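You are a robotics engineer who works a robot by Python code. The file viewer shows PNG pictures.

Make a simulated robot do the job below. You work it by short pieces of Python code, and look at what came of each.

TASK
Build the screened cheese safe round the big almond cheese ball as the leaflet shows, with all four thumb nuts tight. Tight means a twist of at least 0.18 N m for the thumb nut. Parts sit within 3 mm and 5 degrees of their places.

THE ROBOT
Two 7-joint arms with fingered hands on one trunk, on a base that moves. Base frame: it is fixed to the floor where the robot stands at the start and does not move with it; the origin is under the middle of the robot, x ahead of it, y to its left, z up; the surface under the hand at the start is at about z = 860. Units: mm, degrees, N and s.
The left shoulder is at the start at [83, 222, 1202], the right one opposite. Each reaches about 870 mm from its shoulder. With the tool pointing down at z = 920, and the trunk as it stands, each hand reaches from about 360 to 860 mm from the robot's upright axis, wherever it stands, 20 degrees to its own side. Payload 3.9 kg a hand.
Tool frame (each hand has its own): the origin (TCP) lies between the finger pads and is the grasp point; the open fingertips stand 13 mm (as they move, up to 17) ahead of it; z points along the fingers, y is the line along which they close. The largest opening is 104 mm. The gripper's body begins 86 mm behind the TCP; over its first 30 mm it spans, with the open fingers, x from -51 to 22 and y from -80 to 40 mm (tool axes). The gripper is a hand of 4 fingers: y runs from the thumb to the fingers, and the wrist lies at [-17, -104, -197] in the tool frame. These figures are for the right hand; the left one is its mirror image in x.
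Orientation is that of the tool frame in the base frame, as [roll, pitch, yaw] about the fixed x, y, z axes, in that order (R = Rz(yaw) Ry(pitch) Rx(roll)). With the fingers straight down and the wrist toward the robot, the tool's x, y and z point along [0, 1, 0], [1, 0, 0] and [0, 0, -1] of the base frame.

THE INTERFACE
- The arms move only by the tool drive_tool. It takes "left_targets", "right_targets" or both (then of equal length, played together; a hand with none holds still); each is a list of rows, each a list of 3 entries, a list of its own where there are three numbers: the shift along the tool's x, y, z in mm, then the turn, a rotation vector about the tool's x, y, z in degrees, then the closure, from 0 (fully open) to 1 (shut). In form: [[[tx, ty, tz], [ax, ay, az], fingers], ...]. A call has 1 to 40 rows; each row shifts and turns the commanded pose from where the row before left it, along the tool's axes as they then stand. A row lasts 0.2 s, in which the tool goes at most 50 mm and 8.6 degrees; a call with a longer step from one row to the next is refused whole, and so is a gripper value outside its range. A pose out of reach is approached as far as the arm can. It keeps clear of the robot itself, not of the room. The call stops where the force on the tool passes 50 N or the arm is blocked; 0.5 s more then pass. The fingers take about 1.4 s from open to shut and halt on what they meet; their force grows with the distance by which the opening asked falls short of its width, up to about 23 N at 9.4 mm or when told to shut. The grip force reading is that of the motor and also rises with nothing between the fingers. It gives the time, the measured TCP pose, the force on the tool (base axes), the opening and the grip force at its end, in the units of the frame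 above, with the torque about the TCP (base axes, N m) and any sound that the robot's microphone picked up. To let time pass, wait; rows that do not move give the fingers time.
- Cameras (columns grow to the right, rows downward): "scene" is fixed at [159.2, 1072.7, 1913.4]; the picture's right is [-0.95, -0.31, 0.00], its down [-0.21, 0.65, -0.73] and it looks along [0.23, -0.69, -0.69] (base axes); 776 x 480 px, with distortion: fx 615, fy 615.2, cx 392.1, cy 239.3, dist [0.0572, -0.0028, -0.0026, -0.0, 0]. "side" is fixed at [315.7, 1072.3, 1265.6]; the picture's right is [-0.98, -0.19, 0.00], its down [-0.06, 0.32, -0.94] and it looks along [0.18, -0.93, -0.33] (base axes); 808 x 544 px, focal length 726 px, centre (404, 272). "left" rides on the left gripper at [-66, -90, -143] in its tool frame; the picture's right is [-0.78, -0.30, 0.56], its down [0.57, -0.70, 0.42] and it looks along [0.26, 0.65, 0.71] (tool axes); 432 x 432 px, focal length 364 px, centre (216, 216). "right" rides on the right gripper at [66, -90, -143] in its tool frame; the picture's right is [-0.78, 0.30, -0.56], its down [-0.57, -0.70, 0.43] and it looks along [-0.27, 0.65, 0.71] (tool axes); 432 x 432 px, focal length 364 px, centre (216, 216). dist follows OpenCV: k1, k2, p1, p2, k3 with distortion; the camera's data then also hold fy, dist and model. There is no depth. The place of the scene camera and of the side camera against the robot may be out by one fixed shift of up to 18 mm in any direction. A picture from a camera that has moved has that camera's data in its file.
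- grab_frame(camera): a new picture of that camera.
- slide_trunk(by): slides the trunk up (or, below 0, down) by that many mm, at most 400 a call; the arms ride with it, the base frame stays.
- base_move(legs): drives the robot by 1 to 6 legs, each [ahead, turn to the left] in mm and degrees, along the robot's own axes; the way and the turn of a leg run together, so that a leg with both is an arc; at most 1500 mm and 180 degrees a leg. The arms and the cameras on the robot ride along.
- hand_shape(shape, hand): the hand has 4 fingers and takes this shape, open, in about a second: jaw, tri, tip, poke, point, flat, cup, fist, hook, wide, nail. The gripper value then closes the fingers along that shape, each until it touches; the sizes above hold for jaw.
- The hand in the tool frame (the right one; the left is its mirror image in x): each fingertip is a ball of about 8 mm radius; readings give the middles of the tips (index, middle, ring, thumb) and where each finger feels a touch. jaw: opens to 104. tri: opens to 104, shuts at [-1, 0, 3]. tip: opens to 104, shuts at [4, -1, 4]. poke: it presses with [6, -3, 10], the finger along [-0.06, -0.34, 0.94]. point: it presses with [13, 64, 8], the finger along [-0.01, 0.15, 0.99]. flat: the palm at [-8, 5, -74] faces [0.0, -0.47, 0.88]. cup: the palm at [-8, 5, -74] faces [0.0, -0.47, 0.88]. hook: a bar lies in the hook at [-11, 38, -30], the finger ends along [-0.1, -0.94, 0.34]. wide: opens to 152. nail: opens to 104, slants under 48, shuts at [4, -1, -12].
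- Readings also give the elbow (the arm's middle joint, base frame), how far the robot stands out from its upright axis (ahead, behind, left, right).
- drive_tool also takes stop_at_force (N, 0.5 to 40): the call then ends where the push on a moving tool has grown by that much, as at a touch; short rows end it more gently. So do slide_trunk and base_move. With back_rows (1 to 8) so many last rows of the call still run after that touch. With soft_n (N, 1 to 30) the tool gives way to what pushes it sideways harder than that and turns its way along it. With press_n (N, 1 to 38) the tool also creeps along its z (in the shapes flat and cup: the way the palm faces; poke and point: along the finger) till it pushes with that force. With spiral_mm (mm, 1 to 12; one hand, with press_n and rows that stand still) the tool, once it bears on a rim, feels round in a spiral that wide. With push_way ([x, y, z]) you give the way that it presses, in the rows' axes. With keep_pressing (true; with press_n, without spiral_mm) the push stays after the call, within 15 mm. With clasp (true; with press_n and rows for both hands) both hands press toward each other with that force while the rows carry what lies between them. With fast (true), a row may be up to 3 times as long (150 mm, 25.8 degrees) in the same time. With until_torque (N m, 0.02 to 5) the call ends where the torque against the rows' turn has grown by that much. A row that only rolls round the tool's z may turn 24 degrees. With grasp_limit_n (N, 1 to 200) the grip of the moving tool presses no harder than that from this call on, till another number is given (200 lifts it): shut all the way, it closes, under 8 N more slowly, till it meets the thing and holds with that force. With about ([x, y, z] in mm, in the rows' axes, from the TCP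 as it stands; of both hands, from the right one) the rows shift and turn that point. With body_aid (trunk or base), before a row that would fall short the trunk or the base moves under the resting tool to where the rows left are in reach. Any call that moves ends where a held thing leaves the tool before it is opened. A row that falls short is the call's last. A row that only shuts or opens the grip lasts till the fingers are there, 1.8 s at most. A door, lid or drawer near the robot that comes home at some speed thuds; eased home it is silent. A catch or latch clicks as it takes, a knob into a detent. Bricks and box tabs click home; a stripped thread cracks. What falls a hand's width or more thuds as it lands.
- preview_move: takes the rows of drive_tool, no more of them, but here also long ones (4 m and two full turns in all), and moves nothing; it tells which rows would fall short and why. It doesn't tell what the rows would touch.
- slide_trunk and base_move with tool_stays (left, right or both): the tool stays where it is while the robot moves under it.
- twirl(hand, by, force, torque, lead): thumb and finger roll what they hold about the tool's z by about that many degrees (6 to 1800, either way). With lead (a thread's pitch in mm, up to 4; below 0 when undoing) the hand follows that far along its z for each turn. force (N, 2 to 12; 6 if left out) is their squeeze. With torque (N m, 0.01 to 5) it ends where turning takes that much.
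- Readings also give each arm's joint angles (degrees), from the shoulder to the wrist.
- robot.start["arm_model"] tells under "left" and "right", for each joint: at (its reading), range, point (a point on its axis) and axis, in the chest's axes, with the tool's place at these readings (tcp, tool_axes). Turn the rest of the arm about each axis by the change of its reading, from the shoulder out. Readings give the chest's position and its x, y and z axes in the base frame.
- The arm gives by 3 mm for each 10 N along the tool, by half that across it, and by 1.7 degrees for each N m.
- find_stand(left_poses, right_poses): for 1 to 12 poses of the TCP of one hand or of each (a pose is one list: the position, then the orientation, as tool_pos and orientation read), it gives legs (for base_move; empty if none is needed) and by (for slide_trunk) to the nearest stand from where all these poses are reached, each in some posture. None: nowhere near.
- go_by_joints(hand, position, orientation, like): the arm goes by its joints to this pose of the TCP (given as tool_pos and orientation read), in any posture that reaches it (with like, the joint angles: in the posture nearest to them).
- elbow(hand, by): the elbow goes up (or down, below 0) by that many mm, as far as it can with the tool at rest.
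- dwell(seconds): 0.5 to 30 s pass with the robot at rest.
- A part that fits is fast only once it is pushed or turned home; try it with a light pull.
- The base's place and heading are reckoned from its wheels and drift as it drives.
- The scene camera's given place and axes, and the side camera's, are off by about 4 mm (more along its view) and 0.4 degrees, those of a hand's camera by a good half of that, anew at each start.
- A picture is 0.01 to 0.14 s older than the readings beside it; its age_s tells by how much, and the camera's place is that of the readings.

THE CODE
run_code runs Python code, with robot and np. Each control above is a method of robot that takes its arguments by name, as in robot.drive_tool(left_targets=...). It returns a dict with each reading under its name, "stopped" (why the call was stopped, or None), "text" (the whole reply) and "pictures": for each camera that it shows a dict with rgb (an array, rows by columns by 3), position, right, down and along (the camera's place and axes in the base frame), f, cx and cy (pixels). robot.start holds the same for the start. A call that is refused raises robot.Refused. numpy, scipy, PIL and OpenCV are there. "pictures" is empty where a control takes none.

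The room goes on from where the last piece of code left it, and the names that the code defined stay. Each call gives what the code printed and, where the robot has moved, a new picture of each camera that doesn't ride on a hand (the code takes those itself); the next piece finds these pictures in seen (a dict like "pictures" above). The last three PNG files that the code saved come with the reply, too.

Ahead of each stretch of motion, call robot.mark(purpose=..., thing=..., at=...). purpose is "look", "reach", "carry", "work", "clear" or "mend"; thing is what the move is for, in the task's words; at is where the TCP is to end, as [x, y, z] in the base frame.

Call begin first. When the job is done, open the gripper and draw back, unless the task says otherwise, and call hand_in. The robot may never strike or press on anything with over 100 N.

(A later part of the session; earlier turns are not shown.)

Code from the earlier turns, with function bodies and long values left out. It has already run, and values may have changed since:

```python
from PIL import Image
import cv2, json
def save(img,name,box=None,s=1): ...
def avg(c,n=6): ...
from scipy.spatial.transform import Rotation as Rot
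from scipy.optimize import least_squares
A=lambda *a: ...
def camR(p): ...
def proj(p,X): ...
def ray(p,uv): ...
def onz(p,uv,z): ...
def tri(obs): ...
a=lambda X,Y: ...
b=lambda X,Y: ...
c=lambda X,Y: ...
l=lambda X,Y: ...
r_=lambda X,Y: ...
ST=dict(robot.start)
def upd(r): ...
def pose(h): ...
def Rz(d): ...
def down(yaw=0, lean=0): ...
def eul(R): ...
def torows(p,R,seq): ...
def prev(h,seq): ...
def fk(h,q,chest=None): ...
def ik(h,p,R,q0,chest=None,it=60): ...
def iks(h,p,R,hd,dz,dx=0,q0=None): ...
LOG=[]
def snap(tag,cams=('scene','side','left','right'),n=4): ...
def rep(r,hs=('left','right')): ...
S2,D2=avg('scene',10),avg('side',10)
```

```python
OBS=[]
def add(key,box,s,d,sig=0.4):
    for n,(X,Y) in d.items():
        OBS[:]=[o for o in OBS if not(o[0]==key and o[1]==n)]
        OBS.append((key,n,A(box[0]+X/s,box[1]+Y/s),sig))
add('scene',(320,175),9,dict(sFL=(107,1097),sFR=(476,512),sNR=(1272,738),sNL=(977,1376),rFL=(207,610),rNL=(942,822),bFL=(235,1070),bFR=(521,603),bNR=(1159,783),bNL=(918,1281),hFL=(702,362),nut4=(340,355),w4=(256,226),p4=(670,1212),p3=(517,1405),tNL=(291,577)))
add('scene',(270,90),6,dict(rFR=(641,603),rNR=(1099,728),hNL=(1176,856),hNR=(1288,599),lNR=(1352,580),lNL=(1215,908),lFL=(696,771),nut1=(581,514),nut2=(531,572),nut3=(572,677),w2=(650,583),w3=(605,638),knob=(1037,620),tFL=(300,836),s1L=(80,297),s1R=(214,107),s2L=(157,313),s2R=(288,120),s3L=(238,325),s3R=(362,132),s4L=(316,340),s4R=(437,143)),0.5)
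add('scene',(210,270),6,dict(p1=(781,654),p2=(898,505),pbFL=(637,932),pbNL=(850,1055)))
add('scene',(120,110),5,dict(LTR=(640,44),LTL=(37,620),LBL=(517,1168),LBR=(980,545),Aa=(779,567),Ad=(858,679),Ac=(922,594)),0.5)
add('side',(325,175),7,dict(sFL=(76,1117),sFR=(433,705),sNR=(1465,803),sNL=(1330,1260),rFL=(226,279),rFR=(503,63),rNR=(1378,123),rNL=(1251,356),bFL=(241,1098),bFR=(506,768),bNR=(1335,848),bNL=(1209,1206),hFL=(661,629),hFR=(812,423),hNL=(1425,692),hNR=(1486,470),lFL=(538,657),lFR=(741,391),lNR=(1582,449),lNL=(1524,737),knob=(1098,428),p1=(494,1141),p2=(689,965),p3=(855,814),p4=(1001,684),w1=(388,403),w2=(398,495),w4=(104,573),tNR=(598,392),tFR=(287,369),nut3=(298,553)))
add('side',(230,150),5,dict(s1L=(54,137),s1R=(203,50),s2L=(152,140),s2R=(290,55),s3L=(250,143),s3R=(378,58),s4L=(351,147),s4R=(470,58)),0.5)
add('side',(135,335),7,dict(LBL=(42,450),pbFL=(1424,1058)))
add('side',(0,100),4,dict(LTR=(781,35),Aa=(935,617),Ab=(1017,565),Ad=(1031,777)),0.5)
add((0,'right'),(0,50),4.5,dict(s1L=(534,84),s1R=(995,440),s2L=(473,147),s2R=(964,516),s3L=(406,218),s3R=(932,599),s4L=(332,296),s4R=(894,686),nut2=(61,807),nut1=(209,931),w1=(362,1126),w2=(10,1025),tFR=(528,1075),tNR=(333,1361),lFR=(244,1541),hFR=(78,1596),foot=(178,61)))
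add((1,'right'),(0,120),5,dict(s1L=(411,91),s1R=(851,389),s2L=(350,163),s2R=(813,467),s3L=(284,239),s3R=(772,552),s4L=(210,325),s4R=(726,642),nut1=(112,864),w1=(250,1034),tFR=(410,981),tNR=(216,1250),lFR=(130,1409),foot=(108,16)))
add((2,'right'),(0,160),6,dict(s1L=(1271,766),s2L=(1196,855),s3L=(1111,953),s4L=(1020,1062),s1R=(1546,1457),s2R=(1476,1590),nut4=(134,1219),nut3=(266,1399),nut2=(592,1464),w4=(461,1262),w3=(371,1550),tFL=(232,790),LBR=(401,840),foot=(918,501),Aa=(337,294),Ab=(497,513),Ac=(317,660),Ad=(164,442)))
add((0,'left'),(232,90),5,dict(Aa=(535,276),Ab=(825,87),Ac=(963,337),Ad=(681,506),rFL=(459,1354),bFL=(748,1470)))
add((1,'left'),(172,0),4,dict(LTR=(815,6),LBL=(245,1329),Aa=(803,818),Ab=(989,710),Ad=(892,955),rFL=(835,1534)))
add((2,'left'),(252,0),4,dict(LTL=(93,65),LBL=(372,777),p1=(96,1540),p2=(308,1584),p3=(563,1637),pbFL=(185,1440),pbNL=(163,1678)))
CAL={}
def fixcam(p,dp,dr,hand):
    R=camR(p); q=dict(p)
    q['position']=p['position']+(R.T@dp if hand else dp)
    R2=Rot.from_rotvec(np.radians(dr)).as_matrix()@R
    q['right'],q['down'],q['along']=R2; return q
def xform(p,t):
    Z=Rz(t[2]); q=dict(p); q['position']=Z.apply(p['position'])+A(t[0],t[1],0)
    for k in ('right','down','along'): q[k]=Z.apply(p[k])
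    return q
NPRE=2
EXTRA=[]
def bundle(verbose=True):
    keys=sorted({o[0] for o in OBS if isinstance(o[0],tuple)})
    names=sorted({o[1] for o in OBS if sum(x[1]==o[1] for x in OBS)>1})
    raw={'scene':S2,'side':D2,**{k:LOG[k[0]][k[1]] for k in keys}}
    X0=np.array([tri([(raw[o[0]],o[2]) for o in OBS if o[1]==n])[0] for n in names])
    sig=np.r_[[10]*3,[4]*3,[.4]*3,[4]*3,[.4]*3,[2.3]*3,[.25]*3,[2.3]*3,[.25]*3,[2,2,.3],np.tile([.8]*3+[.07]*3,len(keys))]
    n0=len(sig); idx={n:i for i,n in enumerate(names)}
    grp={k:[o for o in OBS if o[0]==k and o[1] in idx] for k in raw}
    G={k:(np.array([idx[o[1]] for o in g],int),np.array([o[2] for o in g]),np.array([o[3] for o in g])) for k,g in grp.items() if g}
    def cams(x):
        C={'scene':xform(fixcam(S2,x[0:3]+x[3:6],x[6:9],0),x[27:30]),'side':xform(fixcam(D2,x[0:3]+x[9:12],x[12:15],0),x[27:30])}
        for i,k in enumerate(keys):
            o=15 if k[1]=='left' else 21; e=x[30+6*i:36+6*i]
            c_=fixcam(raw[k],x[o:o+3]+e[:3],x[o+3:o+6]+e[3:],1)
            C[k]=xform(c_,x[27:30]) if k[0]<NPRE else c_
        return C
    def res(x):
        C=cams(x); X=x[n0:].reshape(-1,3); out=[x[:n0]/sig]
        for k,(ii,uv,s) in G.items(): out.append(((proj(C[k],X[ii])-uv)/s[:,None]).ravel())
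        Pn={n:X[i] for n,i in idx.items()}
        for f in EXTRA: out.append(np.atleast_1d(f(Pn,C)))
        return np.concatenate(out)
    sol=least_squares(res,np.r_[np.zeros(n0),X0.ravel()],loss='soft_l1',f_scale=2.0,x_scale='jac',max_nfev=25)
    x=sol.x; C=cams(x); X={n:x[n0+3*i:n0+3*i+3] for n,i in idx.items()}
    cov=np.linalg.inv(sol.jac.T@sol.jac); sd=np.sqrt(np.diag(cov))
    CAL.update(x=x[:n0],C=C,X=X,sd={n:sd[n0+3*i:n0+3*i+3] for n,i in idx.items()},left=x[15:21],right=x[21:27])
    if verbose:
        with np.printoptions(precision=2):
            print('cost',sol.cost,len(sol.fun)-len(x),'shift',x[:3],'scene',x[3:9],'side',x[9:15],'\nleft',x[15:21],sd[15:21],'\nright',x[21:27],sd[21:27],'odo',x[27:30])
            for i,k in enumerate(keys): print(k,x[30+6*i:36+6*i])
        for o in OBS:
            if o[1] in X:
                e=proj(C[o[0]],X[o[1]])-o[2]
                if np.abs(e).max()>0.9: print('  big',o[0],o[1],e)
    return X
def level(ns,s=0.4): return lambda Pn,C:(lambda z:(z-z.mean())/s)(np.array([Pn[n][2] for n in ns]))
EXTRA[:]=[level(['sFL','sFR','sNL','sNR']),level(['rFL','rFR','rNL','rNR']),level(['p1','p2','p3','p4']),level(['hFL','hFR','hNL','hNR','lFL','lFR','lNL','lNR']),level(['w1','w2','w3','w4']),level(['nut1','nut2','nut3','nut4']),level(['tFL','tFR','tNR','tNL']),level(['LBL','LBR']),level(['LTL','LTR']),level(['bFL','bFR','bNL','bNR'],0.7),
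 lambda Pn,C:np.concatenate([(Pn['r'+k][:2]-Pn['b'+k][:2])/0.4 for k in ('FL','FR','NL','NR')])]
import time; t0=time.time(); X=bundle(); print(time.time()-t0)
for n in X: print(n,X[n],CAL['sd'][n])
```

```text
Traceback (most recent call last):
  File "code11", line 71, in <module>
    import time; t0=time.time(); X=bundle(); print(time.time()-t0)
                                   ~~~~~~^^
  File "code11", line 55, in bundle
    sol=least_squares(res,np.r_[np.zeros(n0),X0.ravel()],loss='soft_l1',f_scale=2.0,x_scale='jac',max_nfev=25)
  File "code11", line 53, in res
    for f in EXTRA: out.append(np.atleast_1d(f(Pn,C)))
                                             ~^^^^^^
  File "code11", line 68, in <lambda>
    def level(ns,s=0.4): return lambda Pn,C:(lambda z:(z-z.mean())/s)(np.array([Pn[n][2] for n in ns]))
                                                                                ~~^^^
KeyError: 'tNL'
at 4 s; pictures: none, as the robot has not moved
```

```python
def level(ns,s=0.4): return lambda Pn,C:(lambda z:(z-z.mean())/s)(np.array([Pn[n][2] for n in ns if n in Pn]))
EXTRA[:]=[level(['sFL','sFR','sNL','sNR']),level(['rFL','rFR','rNL','rNR']),level(['p1','p2','p3','p4']),level(['hFL','hFR','hNL','hNR','lFL','lFR','lNL','lNR']),level(['w1','w2','w3','w4']),level(['nut1','nut2','nut3','nut4']),level(['tFL','tFR','tNR','tNL']),level(['LBL','LBR']),level(['LTL','LTR']),level(['bFL','bFR','bNL','bNR'],0.7),
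 lambda Pn,C:np.concatenate([(Pn['r'+k][:2]-Pn['b'+k][:2])/0.4 for k in ('FL','FR','NL','NR')])]
import time; t0=time.time(); X=bundle(); print(time.time()-t0)
for n in X: print(n,X[n],CAL['sd'][n])
```

```text
cost 613.8414853455965 204 shift [ 1.62  0.14 -4.28] scene [ 0.49  1.11  0.13 -0.03 -0.2   0.03] side [-0.23 -1.09 -0.8   0.08  0.12  0.15] 
left [-0.27  1.52  0.02  0.16 -0.01 -0.08] [1.83 1.96 1.76 0.15 0.14 0.14] 
right [ 1.19 -0.07 -0.02 -0.07 -0.34  0.  ] [2.02 1.87 1.78 0.18 0.2  0.14] odo [ 0.24  1.07 -0.18]
(0, 'left') [-0.25  0.44  0.18  0.01  0.    0.  ]
(0, 'right') [ 0.   -0.36 -0.22 -0.01  0.01 -0.  ]
(1, 'left') [ 0.21 -0.3  -0.62 -0.03 -0.   -0.01]
(1, 'right') [-0.29  0.2   0.86 -0.    0.   -0.06]
(2, 'left') [ 0.01  0.05  0.42  0.03 -0.01 -0.  ]
(2, 'right') [ 0.44  0.14 -0.57  0.01 -0.04  0.06]
  big (2, 'right') s1R [ 18.7 -36.8]
  big (2, 'right') s2R [ 20.8 -40.7]
7.789521932601929
Aa [756.1 128.5 933.2] [2.6 2.3 2.7]
Ab [752.1  60.1 932.5] [2.6 2.4 2.7]
Ac [718.8  61.8 871.9] [2.6 2.4 3.1]
Ad [722.3 130.6 873.8] [2.5 2.3 2.9]
LBL [738.  433.7 863.7] [2.7 2.5 2.9]
LBR [709.4  11.7 863.7] [2.6 2.5 2.9]
LTL [ 887.6  424.1 1125.2] [3.2 2.5 2.2]
LTR [ 859.3    3.4 1125.2] [3.  2.7 2.2]
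bFL [541.7 233.1 873.7] [2.1 2.1 2.8]
bFR [528.8  50.9 873.7] [2.2 2.6 2.9]
bNL [361.8 245.5 873.8] [2.1 2.3 2.9]
bNR [348.   65.5 874.1] [2.1 2.6 2.9]
foot [905.1   0.5 855.9] [4.  2.9 4.1]
hFL [513.5 -61.8 869.3] [2.3 2.9 2.9]
hFR [ 503.  -241.3  869.3] [2.5 2.8 2.9]
hNL [332.9 -51.6 869.3] [2.3 3.  2.9]
hNR [ 322.8 -232.3  869.3] [2.5 3.6 2.9]
knob [ 418.1 -145.3  900.7] [2.4 4.3 3.1]
lFL [538.8 -38.6 869.2] [2.3 3.1 2.9]
lFR [ 525.5 -266.4  869.4] [2.5 2.9 2.9]
lNL [310.2 -25.6 869.3] [2.3 3.  2.9]
lNR [ 298.1 -255.2  869.4] [2.6 3.7 2.9]
nut1 [ 639.6 -180.   879.7] [2.6 2.7 2.8]
nut2 [ 647.5 -134.1  879.7] [2.5 2.6 2.8]
nut3 [605.5 -71.1 879.7] [2.4 2.5 2.8]
nut4 [607.9 -21.5 879.7] [2.4 2.4 2.8]
p1 [ 433.3  525.9 1005.9] [2.2 2.5 2.5]
p2 [ 419.4  467.1 1006. ] [2.1 2.3 2.5]
p3 [ 405.5  408.5 1006. ] [2.1 2.2 2.5]
p4 [ 391.5  350.  1006.1] [2.1 2.4 2.5]
pbFL [480.  550.4 869.5] [2.3 2.6 3. ]
pbNL [402.7 568.6 869.7] [2.4 2.7 3.1]
rFL [ 541.8  232.8 1030.6] [2.1 2.1 2.3]
rFR [ 529.    50.8 1030.6] [2.2 2.7 2.4]
rNL [ 361.9  245.5 1030.4] [2.  2.3 2.4]
rNR [ 348.    65.5 1030.2] [2.1 2.6 2.4]
s1L [ 844.7 -115.3  993.3] [2.9 2.8 2.5]
s1R [ 849.7 -278.1  993.1] [3.3 3.3 2.6]
s2L [ 808.8 -116.4  993.3] [2.8 2.7 2.5]
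s2R [ 814.2 -279.9  992.3] [3.1 3.2 2.6]
s3L [ 772.8 -117.5  993.5] [2.7 2.6 2.5]
s3R [ 779.7 -282.   991.9] [3.  3.1 2.6]
s4L [ 736.7 -118.8  993.8] [2.6 2.6 2.5]
s4R [ 742.8 -282.4  993.7] [2.9 3.  2.6]
sFL [566.8 256.2 878.3] [2.3 2.5 2.9]
sFR [550.2  26.8 878.4] [2.3 2.8 2.9]
sNL [339.5 272.9 878.5] [2.1 2.5 2.9]
sNR [322.2  44.6 878.5] [2.2 2.8 2.9]
tFL [683.9  46.8 867.4] [2.5 2.4 2.9]
tFR [ 656.6 -271.6  867.4] [2.7 3.1 2.9]
tNR [ 567.4 -264.1  867.5] [2.6 2.9 2.9]
w1 [ 620.5 -239.7  868.5] [2.6 2.9 2.8]
w2 [ 599.3 -156.6  868.5] [2.5 2.6 2.8]
w3 [ 605.1 -113.5  868.5] [2.4 2.6 2.9]
w4 [656.4 -79.4 868.5] [2.5 2.6 2.8]
at 4 s; pictures: none, as the robot has not moved
```

```python
OBS[:]=[o for o in OBS if not(o[0]==(2,'right') and o[1] in('s1R','s2R'))]
add((2,'right'),(0,160),6,dict(s2R=(1546,1457),s3R=(1476,1590)))
X=bundle()
C=CAL['C']
from scipy.ndimage import map_coordinates, gaussian_filter
def samp(img,uv):
    uv=np.asarray(uv); im=img.astype(float)
    if im.ndim==2: return map_coordinates(im,[uv[...,1]-.5,uv[...,0]-.5],order=1,mode='nearest')
    return np.stack([map_coordinates(im[...,i],[uv[...,1]-.5,uv[...,0]-.5],order=1,mode='nearest') for i in range(3)],-1)
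def circ(c,r,n=72,R=None):
    t=np.linspace(0,2*np.pi,n,endpoint=False); v=np.stack([r*np.cos(t),r*np.sin(t),0*t],1)
    return A(c)+(v if R is None else R.apply(v))
def overlay(p,name,curves=(),pts=(),box=None,s=4,ret=False):
    H,W=p['rgb'].shape[:2]; box=box or (0,0,W,H); box=tuple(int(round(v)) for v in box)
    im=np.array(Image.fromarray(p['rgb']).crop(box).resize((int((box[2]-box[0])*s),int((box[3]-box[1])*s)),Image.BICUBIC))
    f=lambda X:((proj(p,X)-A(box[:2]))*s-.5)
    cols=[(255,0,0),(0,255,0),(0,255,255),(255,0,255),(255,255,255)]
    for i,cv in enumerate(curves): cv2.polylines(im,[np.round(f(cv)*16).astype(np.int32)],True,cols[i%5],1,cv2.LINE_AA,4)
    for i,q in enumerate(pts): cv2.drawMarker(im,tuple(np.round(f(q)).astype(int).tolist()),cols[i%5],cv2.MARKER_CROSS,14,1)
    if ret: return im
    Image.fromarray(im).save(name)
def contour(p,score,seed,thr,s=4):
    sc=cv2.resize(score.astype(np.float32),None,fx=s,fy=s,interpolation=cv2.INTER_LINEAR)
    n,lab=cv2.connectedComponents((sc>thr).astype(np.uint8)); m=(lab==lab[int(seed[1]*s),int(seed[0]*s)]).astype(np.uint8)
    cs,_=cv2.findContours(m,cv2.RETR_EXTERNAL,cv2.CHAIN_APPROX_NONE); c_=(max(cs,key=len)[:,0,:]+.5)/s
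    H,W=score.shape; return c_[(c_[:,0]>1)&(c_[:,0]<W-1)&(c_[:,1]>1)&(c_[:,1]<H-1)][::6]
def hulldist(p,X3,uv):
    h=cv2.convexHull(proj(p,X3).astype(np.float32))[:,0,:].astype(float)
    q=proj(p,X3); idx=cv2.convexHull(q.astype(np.float32),returnPoints=False)[:,0]; h=q[idx]
    e=np.roll(h,-1,0)-h; n=np.stack([e[:,1],-e[:,0]],1); n/=np.linalg.norm(n,axis=1)[:,None]+1e-9
    if ((h.mean(0)-h)*n).sum(1).mean()>0: n=-n
    return ((uv[:,None,:]-h[None])*n[None]).sum(2).max(1)
def fitsil(data,model,x0,prior=None):
    def res(x):
        M=model(x); o=[hulldist(p,M,uv) for p,uv in data]
        if prior: o.append(prior(x))
        return np.concatenate(o)
    s=least_squares(res,x0,loss='cauchy',f_scale=0.5,diff_step=1e-4); return s.x,np.median(np.abs(s.fun))
blue=lambda im:(im[...,2].astype(float)-im[...,0])
yel=lambda im:(im[...,1].astype(float)-im[...,2])
ks=['scene','side',(2,'left'),(1,'left')]
dat=[(C[k],contour(C[k],blue(C[k]['rgb']),proj(C[k],A(592,350,872)),10)) for k in ks]
disc,e=fitsil(dat,lambda x:np.vstack([circ((x[0],x[1],x[2]),x[3]-1.5),circ((x[0],x[1],x[2]-1.5),x[3]),circ((x[0],x[1],x[4]+1.5),x[3])]),[592,350,875,48,861]); print('disc',disc,e)
dat=[(C[k],contour(C[k],yel(C[k]['rgb']),proj(C[k],A(605,505,872)),t)) for k,t in zip(ks[:3],(80,50,55))]
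plate,e=fitsil(dat,lambda x:np.vstack([circ((x[0],x[1],x[2]),x[3]),circ((x[0],x[1],x[2]-2),x[3])]),[605,505,875,68]); print('plate',plate,e)
cen=np.mean([X['r'+k] for k in ('FL','FR','NL','NR')],0); print(cen)
dc=[circ(disc[:3],disc[3]),circ((*disc[:2],disc[4]),disc[3]),circ(plate[:3],plate[3])]
overlay(C['side'],'a.png',dc,box=(135,335,355,495),s=6)
overlay(C['scene'],'b.png',[circ((*cen[:2],880.5),50),circ((*cen[:2],880.5),55),circ((*cen[:2],880.5),45)],box=(360,245,440,305),s=14)
```

```text
cost 324.1818085543339 204 shift [ 1.66  0.3  -4.28] scene [ 0.46  1.07  0.13 -0.02 -0.19  0.02] side [-0.2  -1.02 -0.8   0.08  0.12  0.14] 
left [-0.49  1.69  0.02  0.16 -0.01 -0.09] [1.84 1.98 1.76 0.15 0.14 0.14] 
right [ 1.48  0.28  0.06 -0.12 -0.26 -0.03] [2.05 1.88 1.78 0.18 0.2  0.14] odo [-0.13  1.34 -0.19]
(0, 'left') [-0.25  0.42  0.19  0.01  0.    0.  ]
(0, 'right') [-0.06 -0.4  -0.32 -0.02  0.01 -0.01]
(1, 'left') [ 0.21 -0.31 -0.62 -0.03 -0.   -0.01]
(1, 'right') [-0.25  0.23  0.8  -0.   -0.   -0.06]
(2, 'left') [-0.02  0.09  0.41  0.03 -0.   -0.  ]
(2, 'right') [ 0.49  0.19 -0.41  0.02 -0.03  0.06]
  big (2, 'right') s2R [  9.3 -18.4]
  big (2, 'right') s3R [ 10.8 -20.4]
disc [593.3 351.1 874.2  50.7 860. ] 0.2508159270468327
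plate [606.8 504.1 874.9  69.8] 0.2573080645782546
[ 444.8  149.1 1030.6]
at 4 s; pictures: a.png, b.png
```

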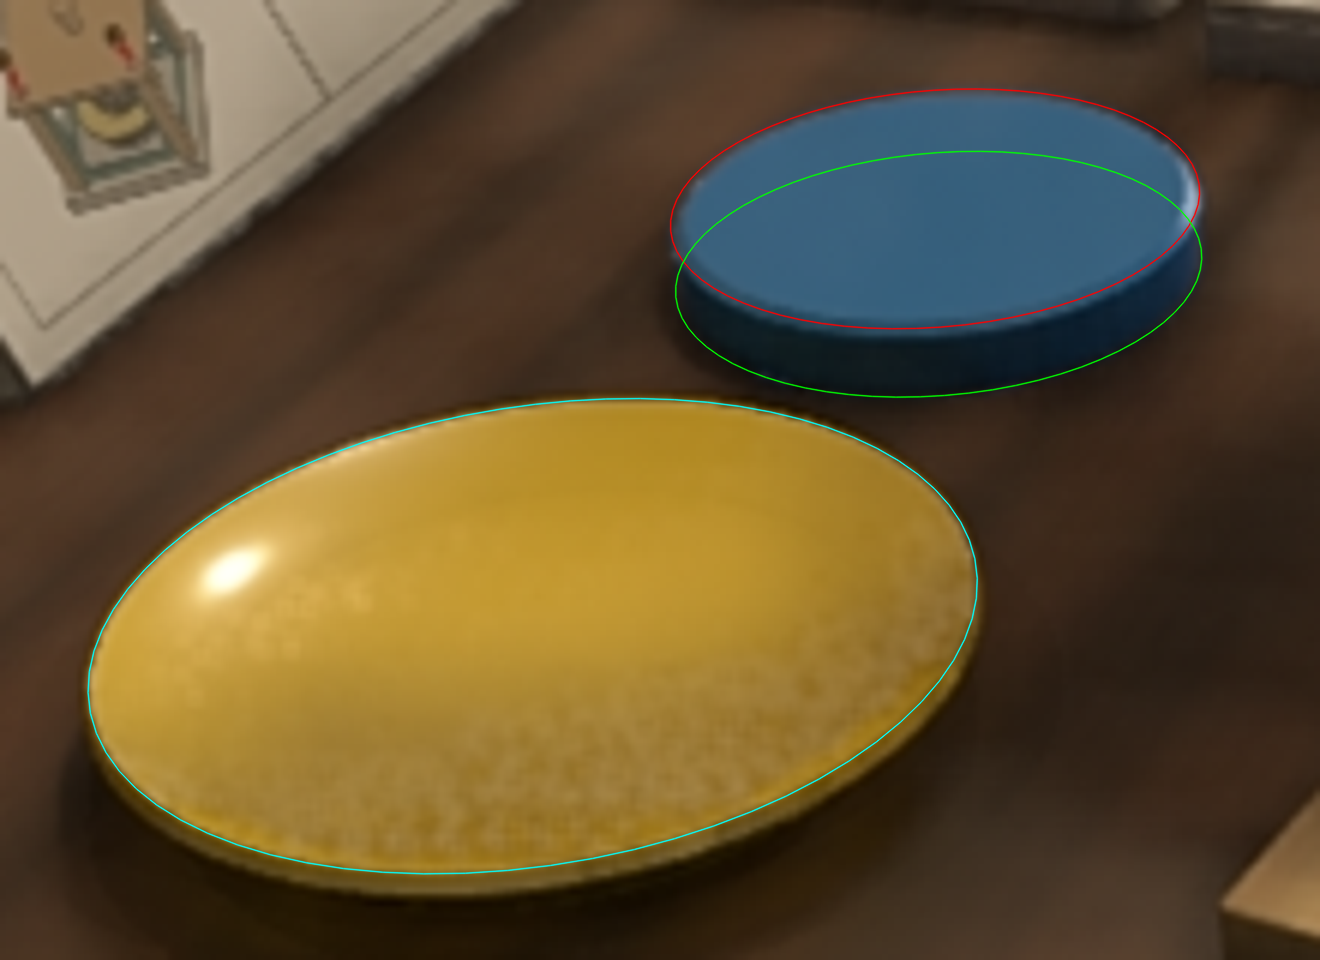

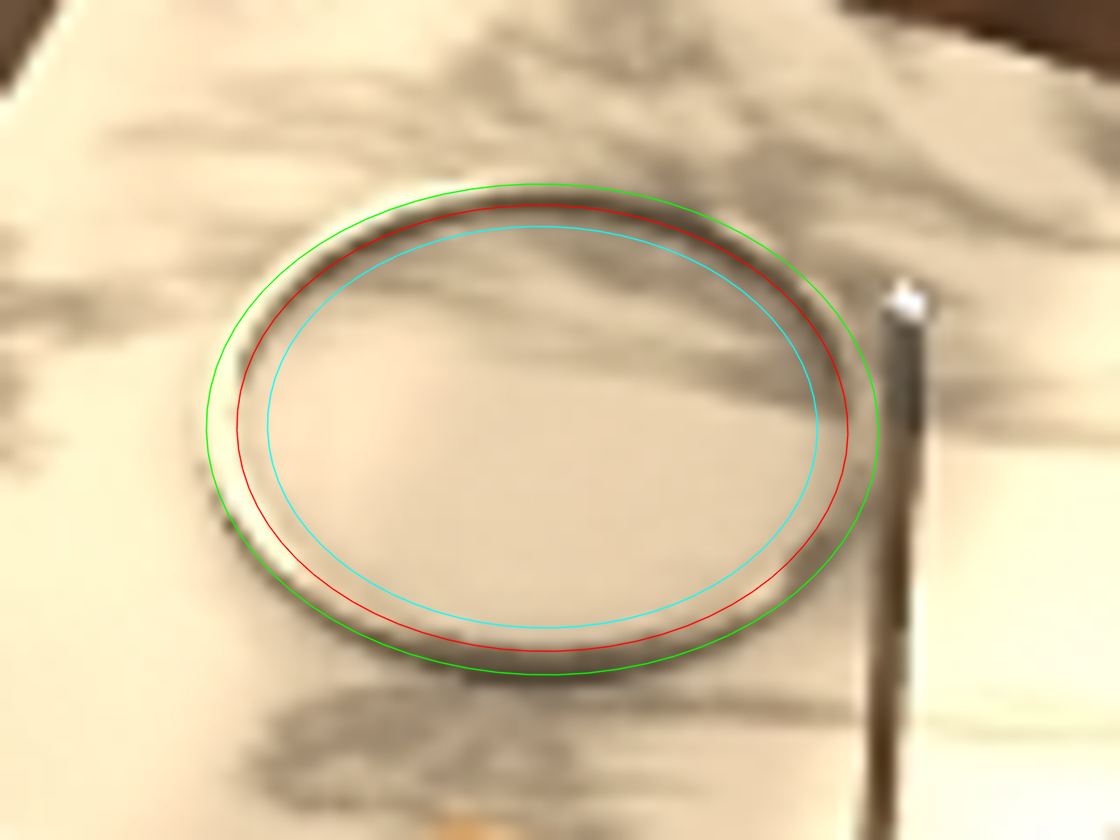

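```python
OBS[:]=[o for o in OBS if not(o[0]==(2,'right') and o[1] in('s3R','s2R'))]
add((2,'right'),(0,160),6,dict(s3R=(1546,1457),s4R=(1476,1590)))
X=bundle(False)
from scipy.spatial.transform import Slerp
EST={h:pose(h) for h in ('left','right')}
GR={'left':0.,'right':0.}
def path(p0,R0,g0,wps,v=40,w=7.5,rad=50,acc=14):
    # wps: (pos,R,grip); corners rounded; returns row poses
    Ps=[A(p0)]+[A(x[0]) for x in wps]; Rs=[R0]+[x[1] for x in wps]; Gs=[g0]+[x[2] for x in wps]
    n=len(Ps)-1
    L=np.array([max(np.linalg.norm(Ps[i+1]-Ps[i]),np.degrees((Rs[i].inv()*Rs[i+1]).magnitude())*v/w,1e-3) for i in range(n)]); cum=np.r_[0,np.cumsum(L)]
    rv=[np.zeros(3)]
    sl=Slerp(cum,Rot.concatenate(Rs)); Pa=np.array(Ps)
    lin=lambda s:np.array([np.interp(s,cum,Pa[:,i]) for i in range(3)])
    def at(s):
        for i in range(1,n):
            r=min(rad,L[i-1]*.48,L[i]*.48)
            if abs(s-cum[i])<r:
                t=(s-cum[i]+r)/(2*r); return (1-t)**2*lin(cum[i]-r)+2*t*(1-t)*Pa[i]+t*t*lin(cum[i]+r)
        return lin(s)
    T=cum[-1]
    N=1
    while True:
        st=np.array([min(v,acc*(i+.7),acc*.8*(N-i-.4)) for i in range(N)])
        if st.sum()>=T: break
        N+=1
    ss=np.cumsum(st)*T/st.sum(); ss[-1]=T
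    return [(at(s),sl(min(s,T)),float(np.interp(s,cum,Gs))) for s in ss]
def segd(a,b,c,d,n=25):
    t=np.linspace(0,1,n)[:,None]; u=a+(b-a)*t; e=d-c
    s=np.clip(((u-c)@e)/(e@e+1e-9),0,1)[:,None]; return np.linalg.norm(u-(c+s*e),axis=1).min()
OBST={}
for k in ('FL','FR','NL','NR'): OBST['rod'+k]=(X['b'+k],X['r'+k],3)
for k in '1234': OBST['post'+k]=(A(*X['p'+k][:2],870),X['p'+k]-A(0,0,12),18)
for k in '1234': OBST['scr'+k]=(X[f's{k}L'],X[f's{k}R'],3)
for t in (.4,.6,.8,1): OBST[f'leaf{t}']=(X['LBL']+(X['LTL']-X['LBL'])*t,X['LBR']+(X['LTR']-X['LBR'])*t,3)
def armcaps(h,q,p,R):
    hd=ST['robot x, y, heading'][2]; ch=A(ST['chest position']); Z=Rz(hd)
    pts=Z.apply(fk(h,q,(0,0,0))[2])+ch; m=1 if h=='right' else -1
    cam=p+R.apply([66*m,-90,-143]); wr=p+R.apply([-17*m,-104,-197])
    return {'upper':(pts[1],pts[3],58),'fore':(pts[3],wr,46),'hand':(wr,p+R.apply([-17*m,-40,-115]),40),'cam':(cam,cam+1e-3,28)}
def check(h,seq,skip=()):
    hd=ST['robot x, y, heading'][2]; ch=A(ST['chest position']); Z=Rz(-hd); q=A(ST[h+'_joint angles']); worst={}; emax=0
    o='left' if h=='right' else 'right'; oc=armcaps(o,A(ST[o+'_joint angles']),*EST[o]); oc['fing']=(EST[o][0]+EST[o][1].apply([0,0,-90]),EST[o][0]+EST[o][1].apply([0,0,-30]),65)
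    ob={**{k:v for k,v in OBST.items() if k not in skip},**{'other_'+k:v for k,v in oc.items()}}
    for p,R,g in seq:
        q,e,el=ik(h,Z.apply(p-ch),Z*R,q,(0,0,0)); emax=max(emax,e)
        for n,(a_,b_,r) in armcaps(h,q,p,R).items():
            for k,(c_,d_,r2) in ob.items():
                d=segd(a_,b_,c_,d_)-r-r2
                if d<worst.get(n,(1e9,))[0]: worst[n]=(round(d),k)
    return worst,round(emax,1),q.round()
def drive(h,seq,show=True,K=0.4,**kw):
    p,R=EST[h]
    for i in range(0,len(seq),40):
        part=seq[i:i+40]
        r=robot.drive_tool(**{h+'_targets':torows(p,R,part)},**kw); upd(r); p,R=A(part[-1][0]),part[-1][1]; GR[h]=part[-1][2]
        if r['stopped']: break
    pm,Rm=pose(h); d=pm-p; dr=(Rm*R.inv()).as_rotvec()
    k=1 if (r['stopped'] or np.linalg.norm(d)>3.5 or 'press_n' in kw or 'soft_n' in kw) else K
    EST[h]=(p+k*d,Rot.from_rotvec(k*dr)*R)
    if show:
        rep(r,(h,))
        with np.printoptions(precision=2): print('  meas-target',d,np.degrees(dr),'rows',len(seq))
    return r
def plan(h,wps,**kw): return path(*EST[h],GR[h],wps,**kw)
def go(h,wps,v=40,w=7.5,rad=50,acc=14,show=True,**kw): return drive(h,plan(h,wps,v=v,w=w,rad=rad,acc=acc),show,**kw)
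def safe(h,wps,skip=(),**kw):
    seq=plan(h,wps,**kw); c_=check(h,seq,skip); pv=robot.preview_move(**{h+'_targets':torows(*EST[h],seq[:40])})['text'].split('\n')[0]
    print('check',c_,pv); return min(v[0] for v in c_[0].values())>5 and pv.startswith('every')
Rg=down(-10); pg=A(*disc[:2],873.5)-Rg.apply([3,0,0])
wps=[(pg+A(0,0,190),Rg,0),(pg+A(0,0,60),Rg,0)]
if safe('left',wps+[(pg,Rg,0)]):
    robot.mark(purpose='reach',thing='blue cooling disc',at=pg.tolist())
    r=rep(robot.hand_shape(shape='wide',hand='left'),('left',)); print(r['left_fingertips'])
    go('left',wps); s=snap('over disc')
    save(s['left']['rgb'],'a.png',s=3)
```

```text
check ({'upper': (200, 'rodNL'), 'fore': (31, 'post3'), 'hand': (61, 'post3'), 'cam': (51, 'rodFL')}, np.float64(0.1), array([ 34.,  19., -34.,  64.,  35., -47.,  -2.])) every row is in reach
t 5.2 stopped: None
  left [448.8, 424.7, 1275.6] [-180.0, 0.0, 110.6] F [0.3, 0.2, 0.1] T [-0.02, -0.03, -0.03] w 149.7 g 0.0 el [130.9, 445.2, 1197.2] q [39.6, 37.3, -6.6, 120.1, 36.9, -112.4, 33.9]
[[-15.3, 82.2, -13.2], [11.5, 82.6, -10.9], [37.7, 80.9, -14.2], [-0.3, -84.6, -14.0]]
t 8.3 stopped: None
  left [593.7, 347.7, 935.5] [179.9, -0.1, 80.3] F [-0.6, 0.6, 0.0] T [0.0, -0.05, -0.01] w 151.1 g 0.1 el [140.6, 380.9, 1142.8] q [34.9, 24.3, -35.3, 75.4, 36.8, -54.6, 4.2]
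    left joints allow a turn about the tool's z of : [50.0, -110.0]
  meas-target [ 0.88 -0.48  2.  ] [ 0.08 -0.12  0.3 ] rows 13
at 8 s; pictures: scene, side, a.png
```

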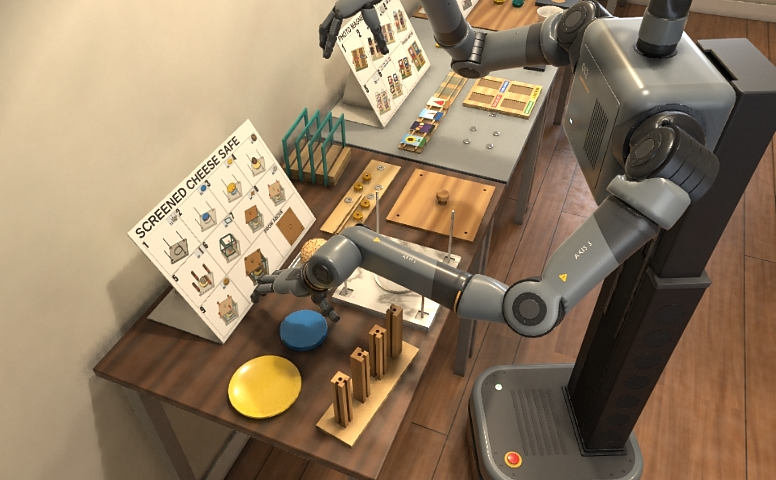

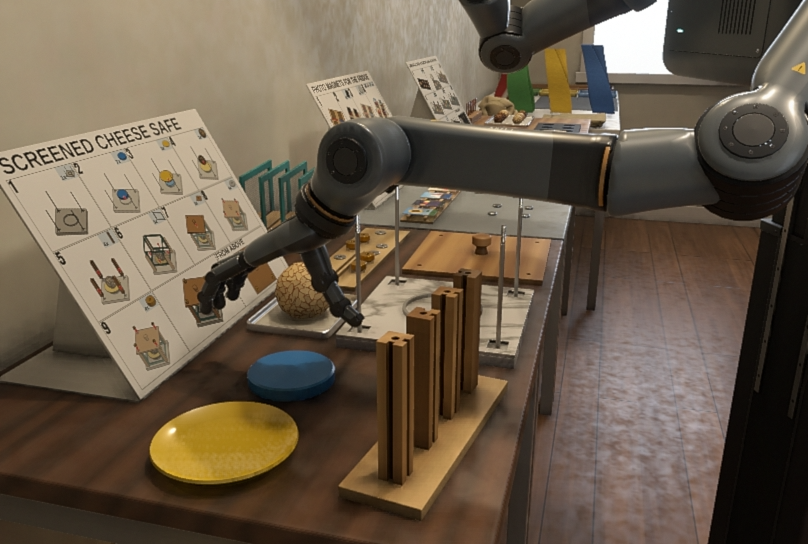

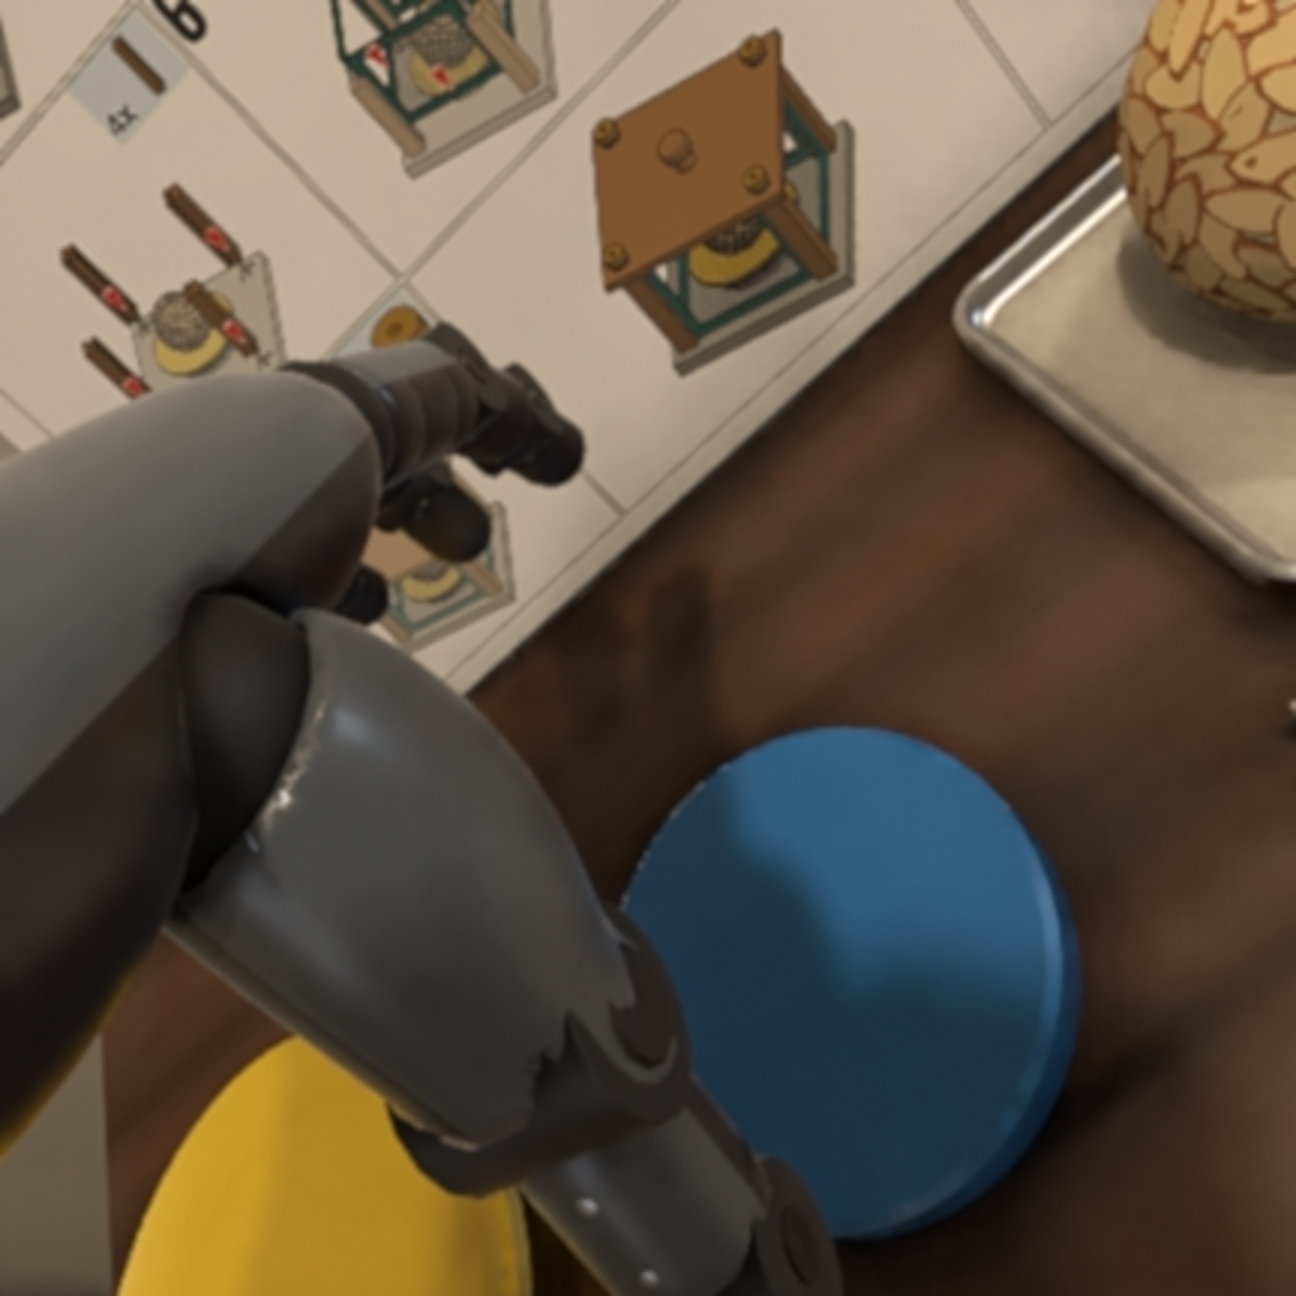

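```python
def hcam(s,h):  # calibrated hand camera in base frame
    return fixcam(s[h],CAL[h][:3],CAL[h][3:],1)
def tcam(s,h):  # calibrated hand camera in tool frame
    p,R=s['L' if h=='left' else 'R']; c_=hcam(s,h); q=dict(c_)
    q['position']=R.inv().apply(c_['position']-p)
    for k in ('right','down','along'): q[k]=R.inv().apply(c_[k])
    return q
def sph(c,r,p):
    d=A(c)-p['position']; R=Rot.align_vectors([d/np.linalg.norm(d)],[[0,0,1]])[0]; return circ(c,r,48,R)
def fcam(s,k): q=dict(CAL['C'][k]); q['rgb']=s[k]['rgb']; return q
for i in range(len(LOG)):
    t=tcam(LOG[i],'left'); p,R=LOG[i]['L']; print(R.inv().apply(LOG[i]['left']['position']-p),R.inv().apply(LOG[i]['left']['along'])*100)
cl=hcam(s,'left'); tl=tcam(s,'left')
dm=lambda x:np.vstack([circ((x[0],x[1],x[2]),x[3]-1.5),circ((x[0],x[1],x[2]-1.5),x[3]),circ((x[0],x[1],x[2]-12.5),x[3])])
dat=[(cl,contour(cl,blue(cl['rgb']),proj(cl,disc[:3]),12))]
print(fitsil(dat,dm,[593,351,874,50],lambda x:[(x[3]-50)*30]), fitsil(dat,dm,[593,351,874,50],lambda x:[(x[2]-874)*30]))
overlay(tl,'a.png',[sph(t,8,tl) for t in s['tipsL']],box=(90,90,240,240),s=8)
p,R=s['L']; sd_=fcam(s,'side'); sc_=fcam(s,'scene')
overlay(sd_,'b.png',[sph(p+R.apply(t),8,sd_) for t in s['tipsL']],box=(180,240,380,345),s=8)
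overlay(sc_,'c.png',[sph(p+R.apply(t),8,sc_) for t in s['tipsL']],box=(240,260,350,335),s=14)
```

```text
[ -66.6  -89.7 -142.6] [26.6 64.7 71.5]
[ -64.2  -91.1 -142.8] [26.5 64.8 71.4]
[ -67.5  -90.1 -143.9] [26.4 64.8 71.4]
[ -66.1  -90.9 -142.9] [26.4 64.8 71.5]
(array([592.3, 352.5, 877.5,  50. ]), np.float64(0.44905097593202986)) (array([594. , 353.4, 874. ,  50.9]), np.float64(0.4677070730044348))
at 8 s; pictures: a.png, b.png, c.png
```

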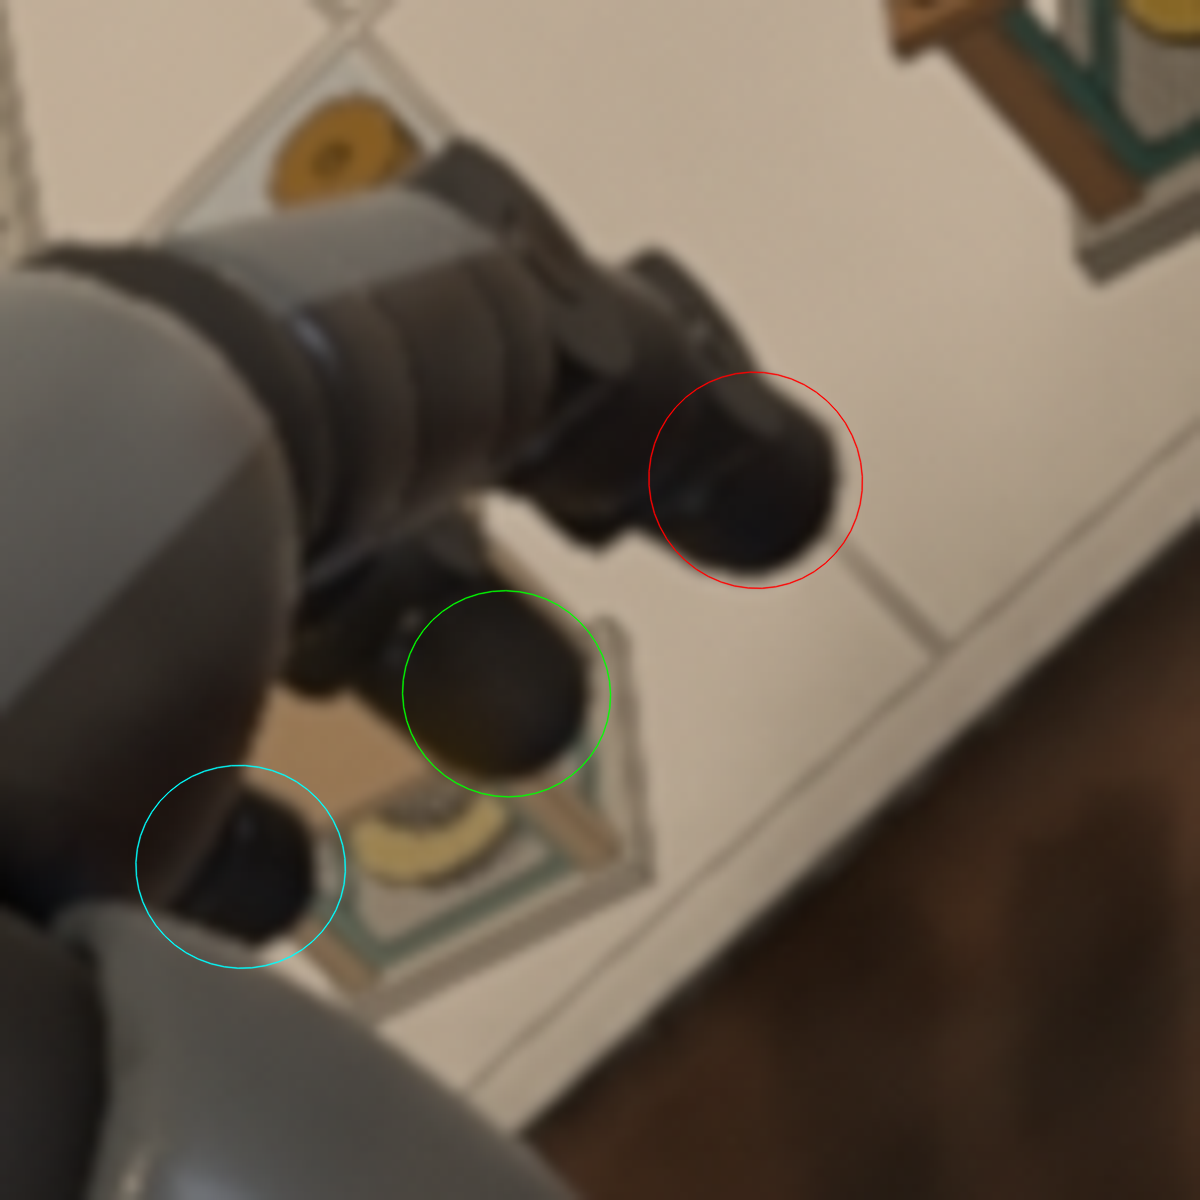

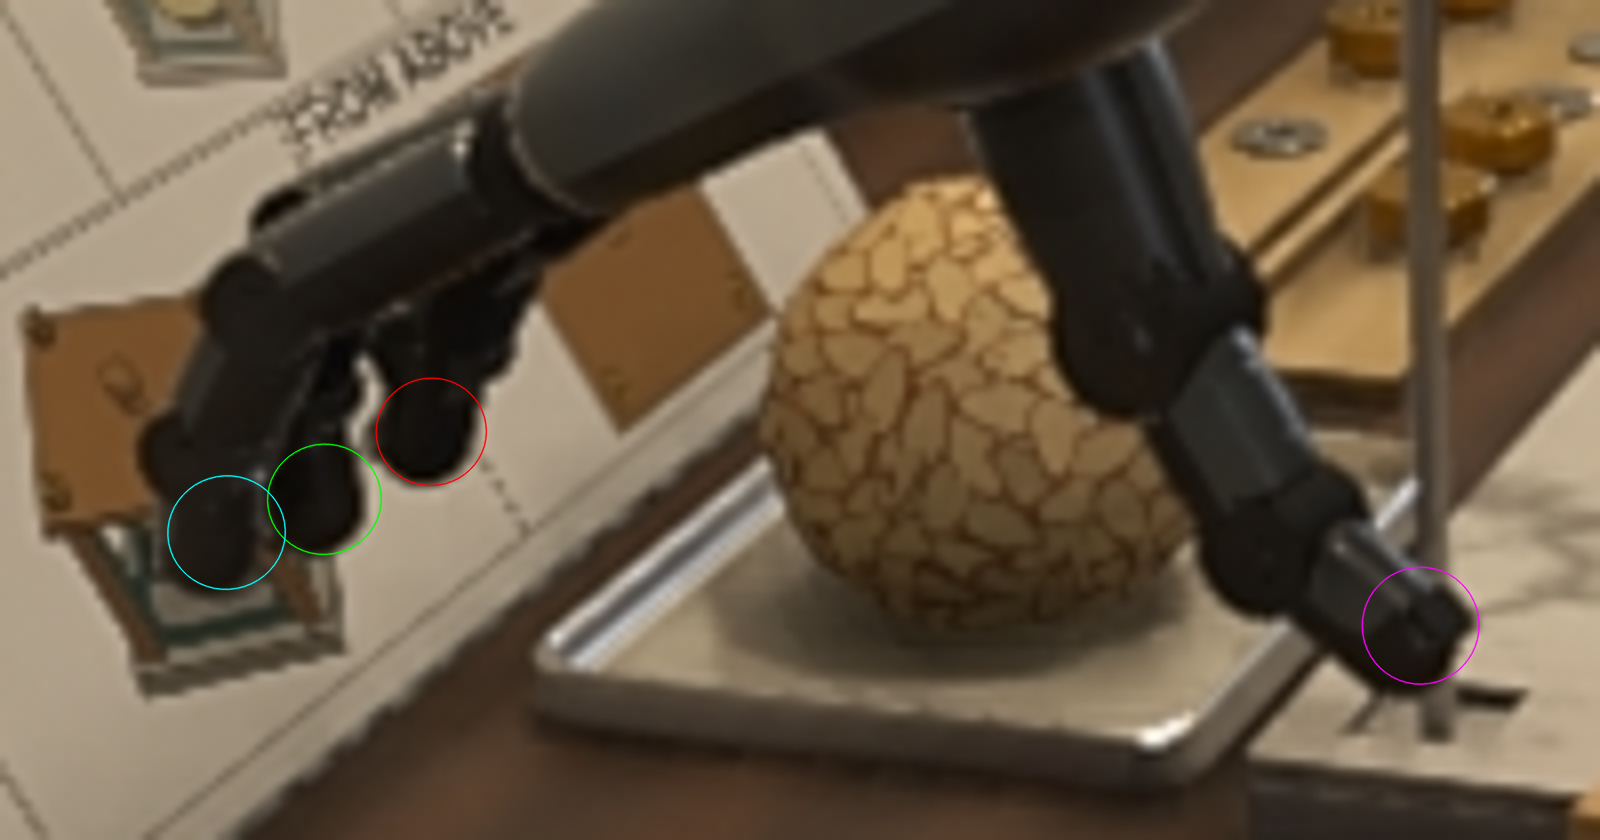

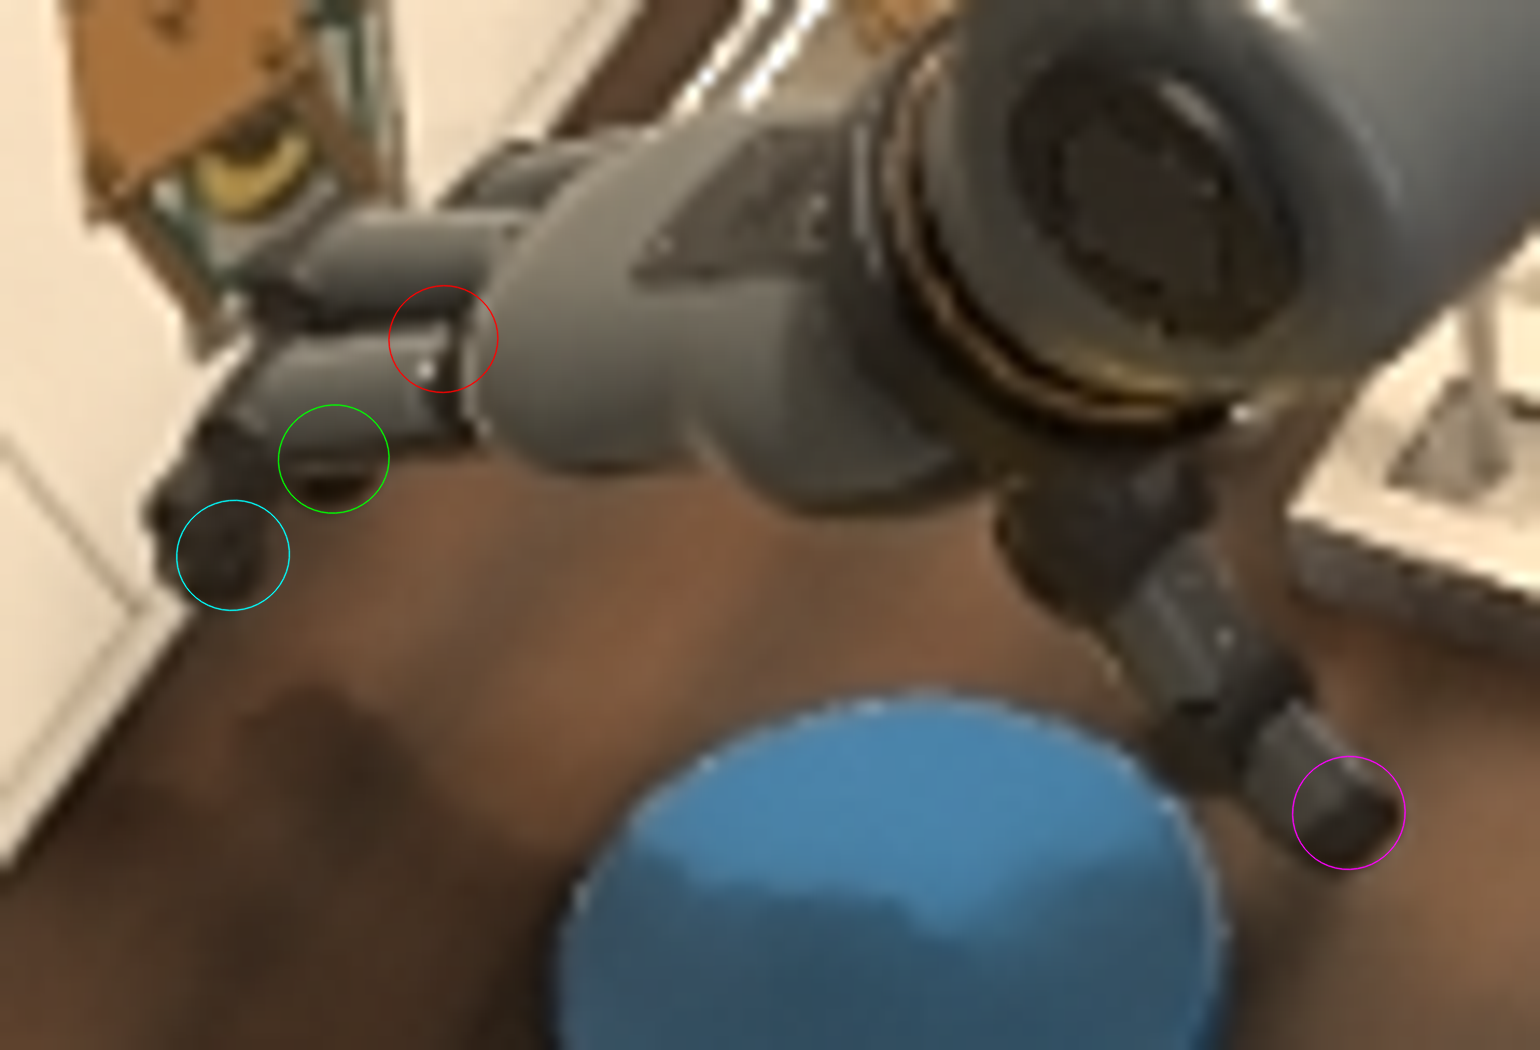

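```python
NOM={}
for h in ('left','right'):
    ps=[];Ms=[]
    for s_ in LOG:
        p,R=s_['L' if h=='left' else 'R']; ps.append(R.inv().apply(s_[h]['position']-p)); Ms.append(camR(s_[h])@R.as_matrix())
    M=Rot.from_matrix(np.array(Ms)).mean().as_matrix(); print(h,np.mean(ps,0),np.std(ps,0))
    NOM[h]=dict(position=A(-66 if h=='left' else 66,-90,-143),right=M[0],down=M[1],along=M[2],f=363.7,cx=216.,cy=216.)
def tcam(s,h):
    q=fixcam(NOM[h],CAL[h][:3],CAL[h][3:],1); q['rgb']=s[h]['rgb']; return q
def tobase(c_,p,R):
    q=dict(c_); q['position']=p+R.apply(c_['position'])
    for k in ('right','down','along'): q[k]=R.apply(c_[k])
    return q
dc=A(593.5,352.3,874); pg=A(*dc[:2],874)-Rg.apply([3,0,0])
robot.mark(purpose='reach',thing='blue cooling disc',at=pg.tolist())
r=go('left',[(pg+A(0,0,25),Rg,0.2),(pg+A(0,0,1),Rg,0.22)],v=25,stop_at_force=6)
print(r['left_fingertips'])
s=snap('at disc')
p,R=EST['left']; sd_=fcam(s,'side')
overlay(sd_,'b.png',[sph(p+R.apply(t),8,sd_) for t in s['tipsL']],box=(200,300,380,410),s=8)
```

```text
left [ -66.1  -90.4 -143. ] [1.2 0.6 0.5]
right [  67.6  -90.8 -143. ] [0.6 0.5 1. ]
t 11.1 stopped: None
  left [592.5, 347.5, 872.8] [-179.9, 0.0, 80.3] F [-0.1, 0.8, 0.2] T [-0.03, -0.03, -0.04] w 117.1 g 0.0 el [147.2, 364.0, 1137.0] q [34.8, 20.6, -37.4, 64.7, 37.0, -45.9, 0.7]
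    left joints allow a turn about the tool's z of : [40.0, -90.0]
  meas-target [-0.48 -1.85 -2.2 ] [0.02 0.1  0.3 ] rows 5
[[-12.6, 66.2, -0.9], [10.7, 68.3, -0.5], [36.0, 67.4, -3.9], [0.8, -67.9, -3.3]]
at 11 s; pictures: scene, side, b.png
```

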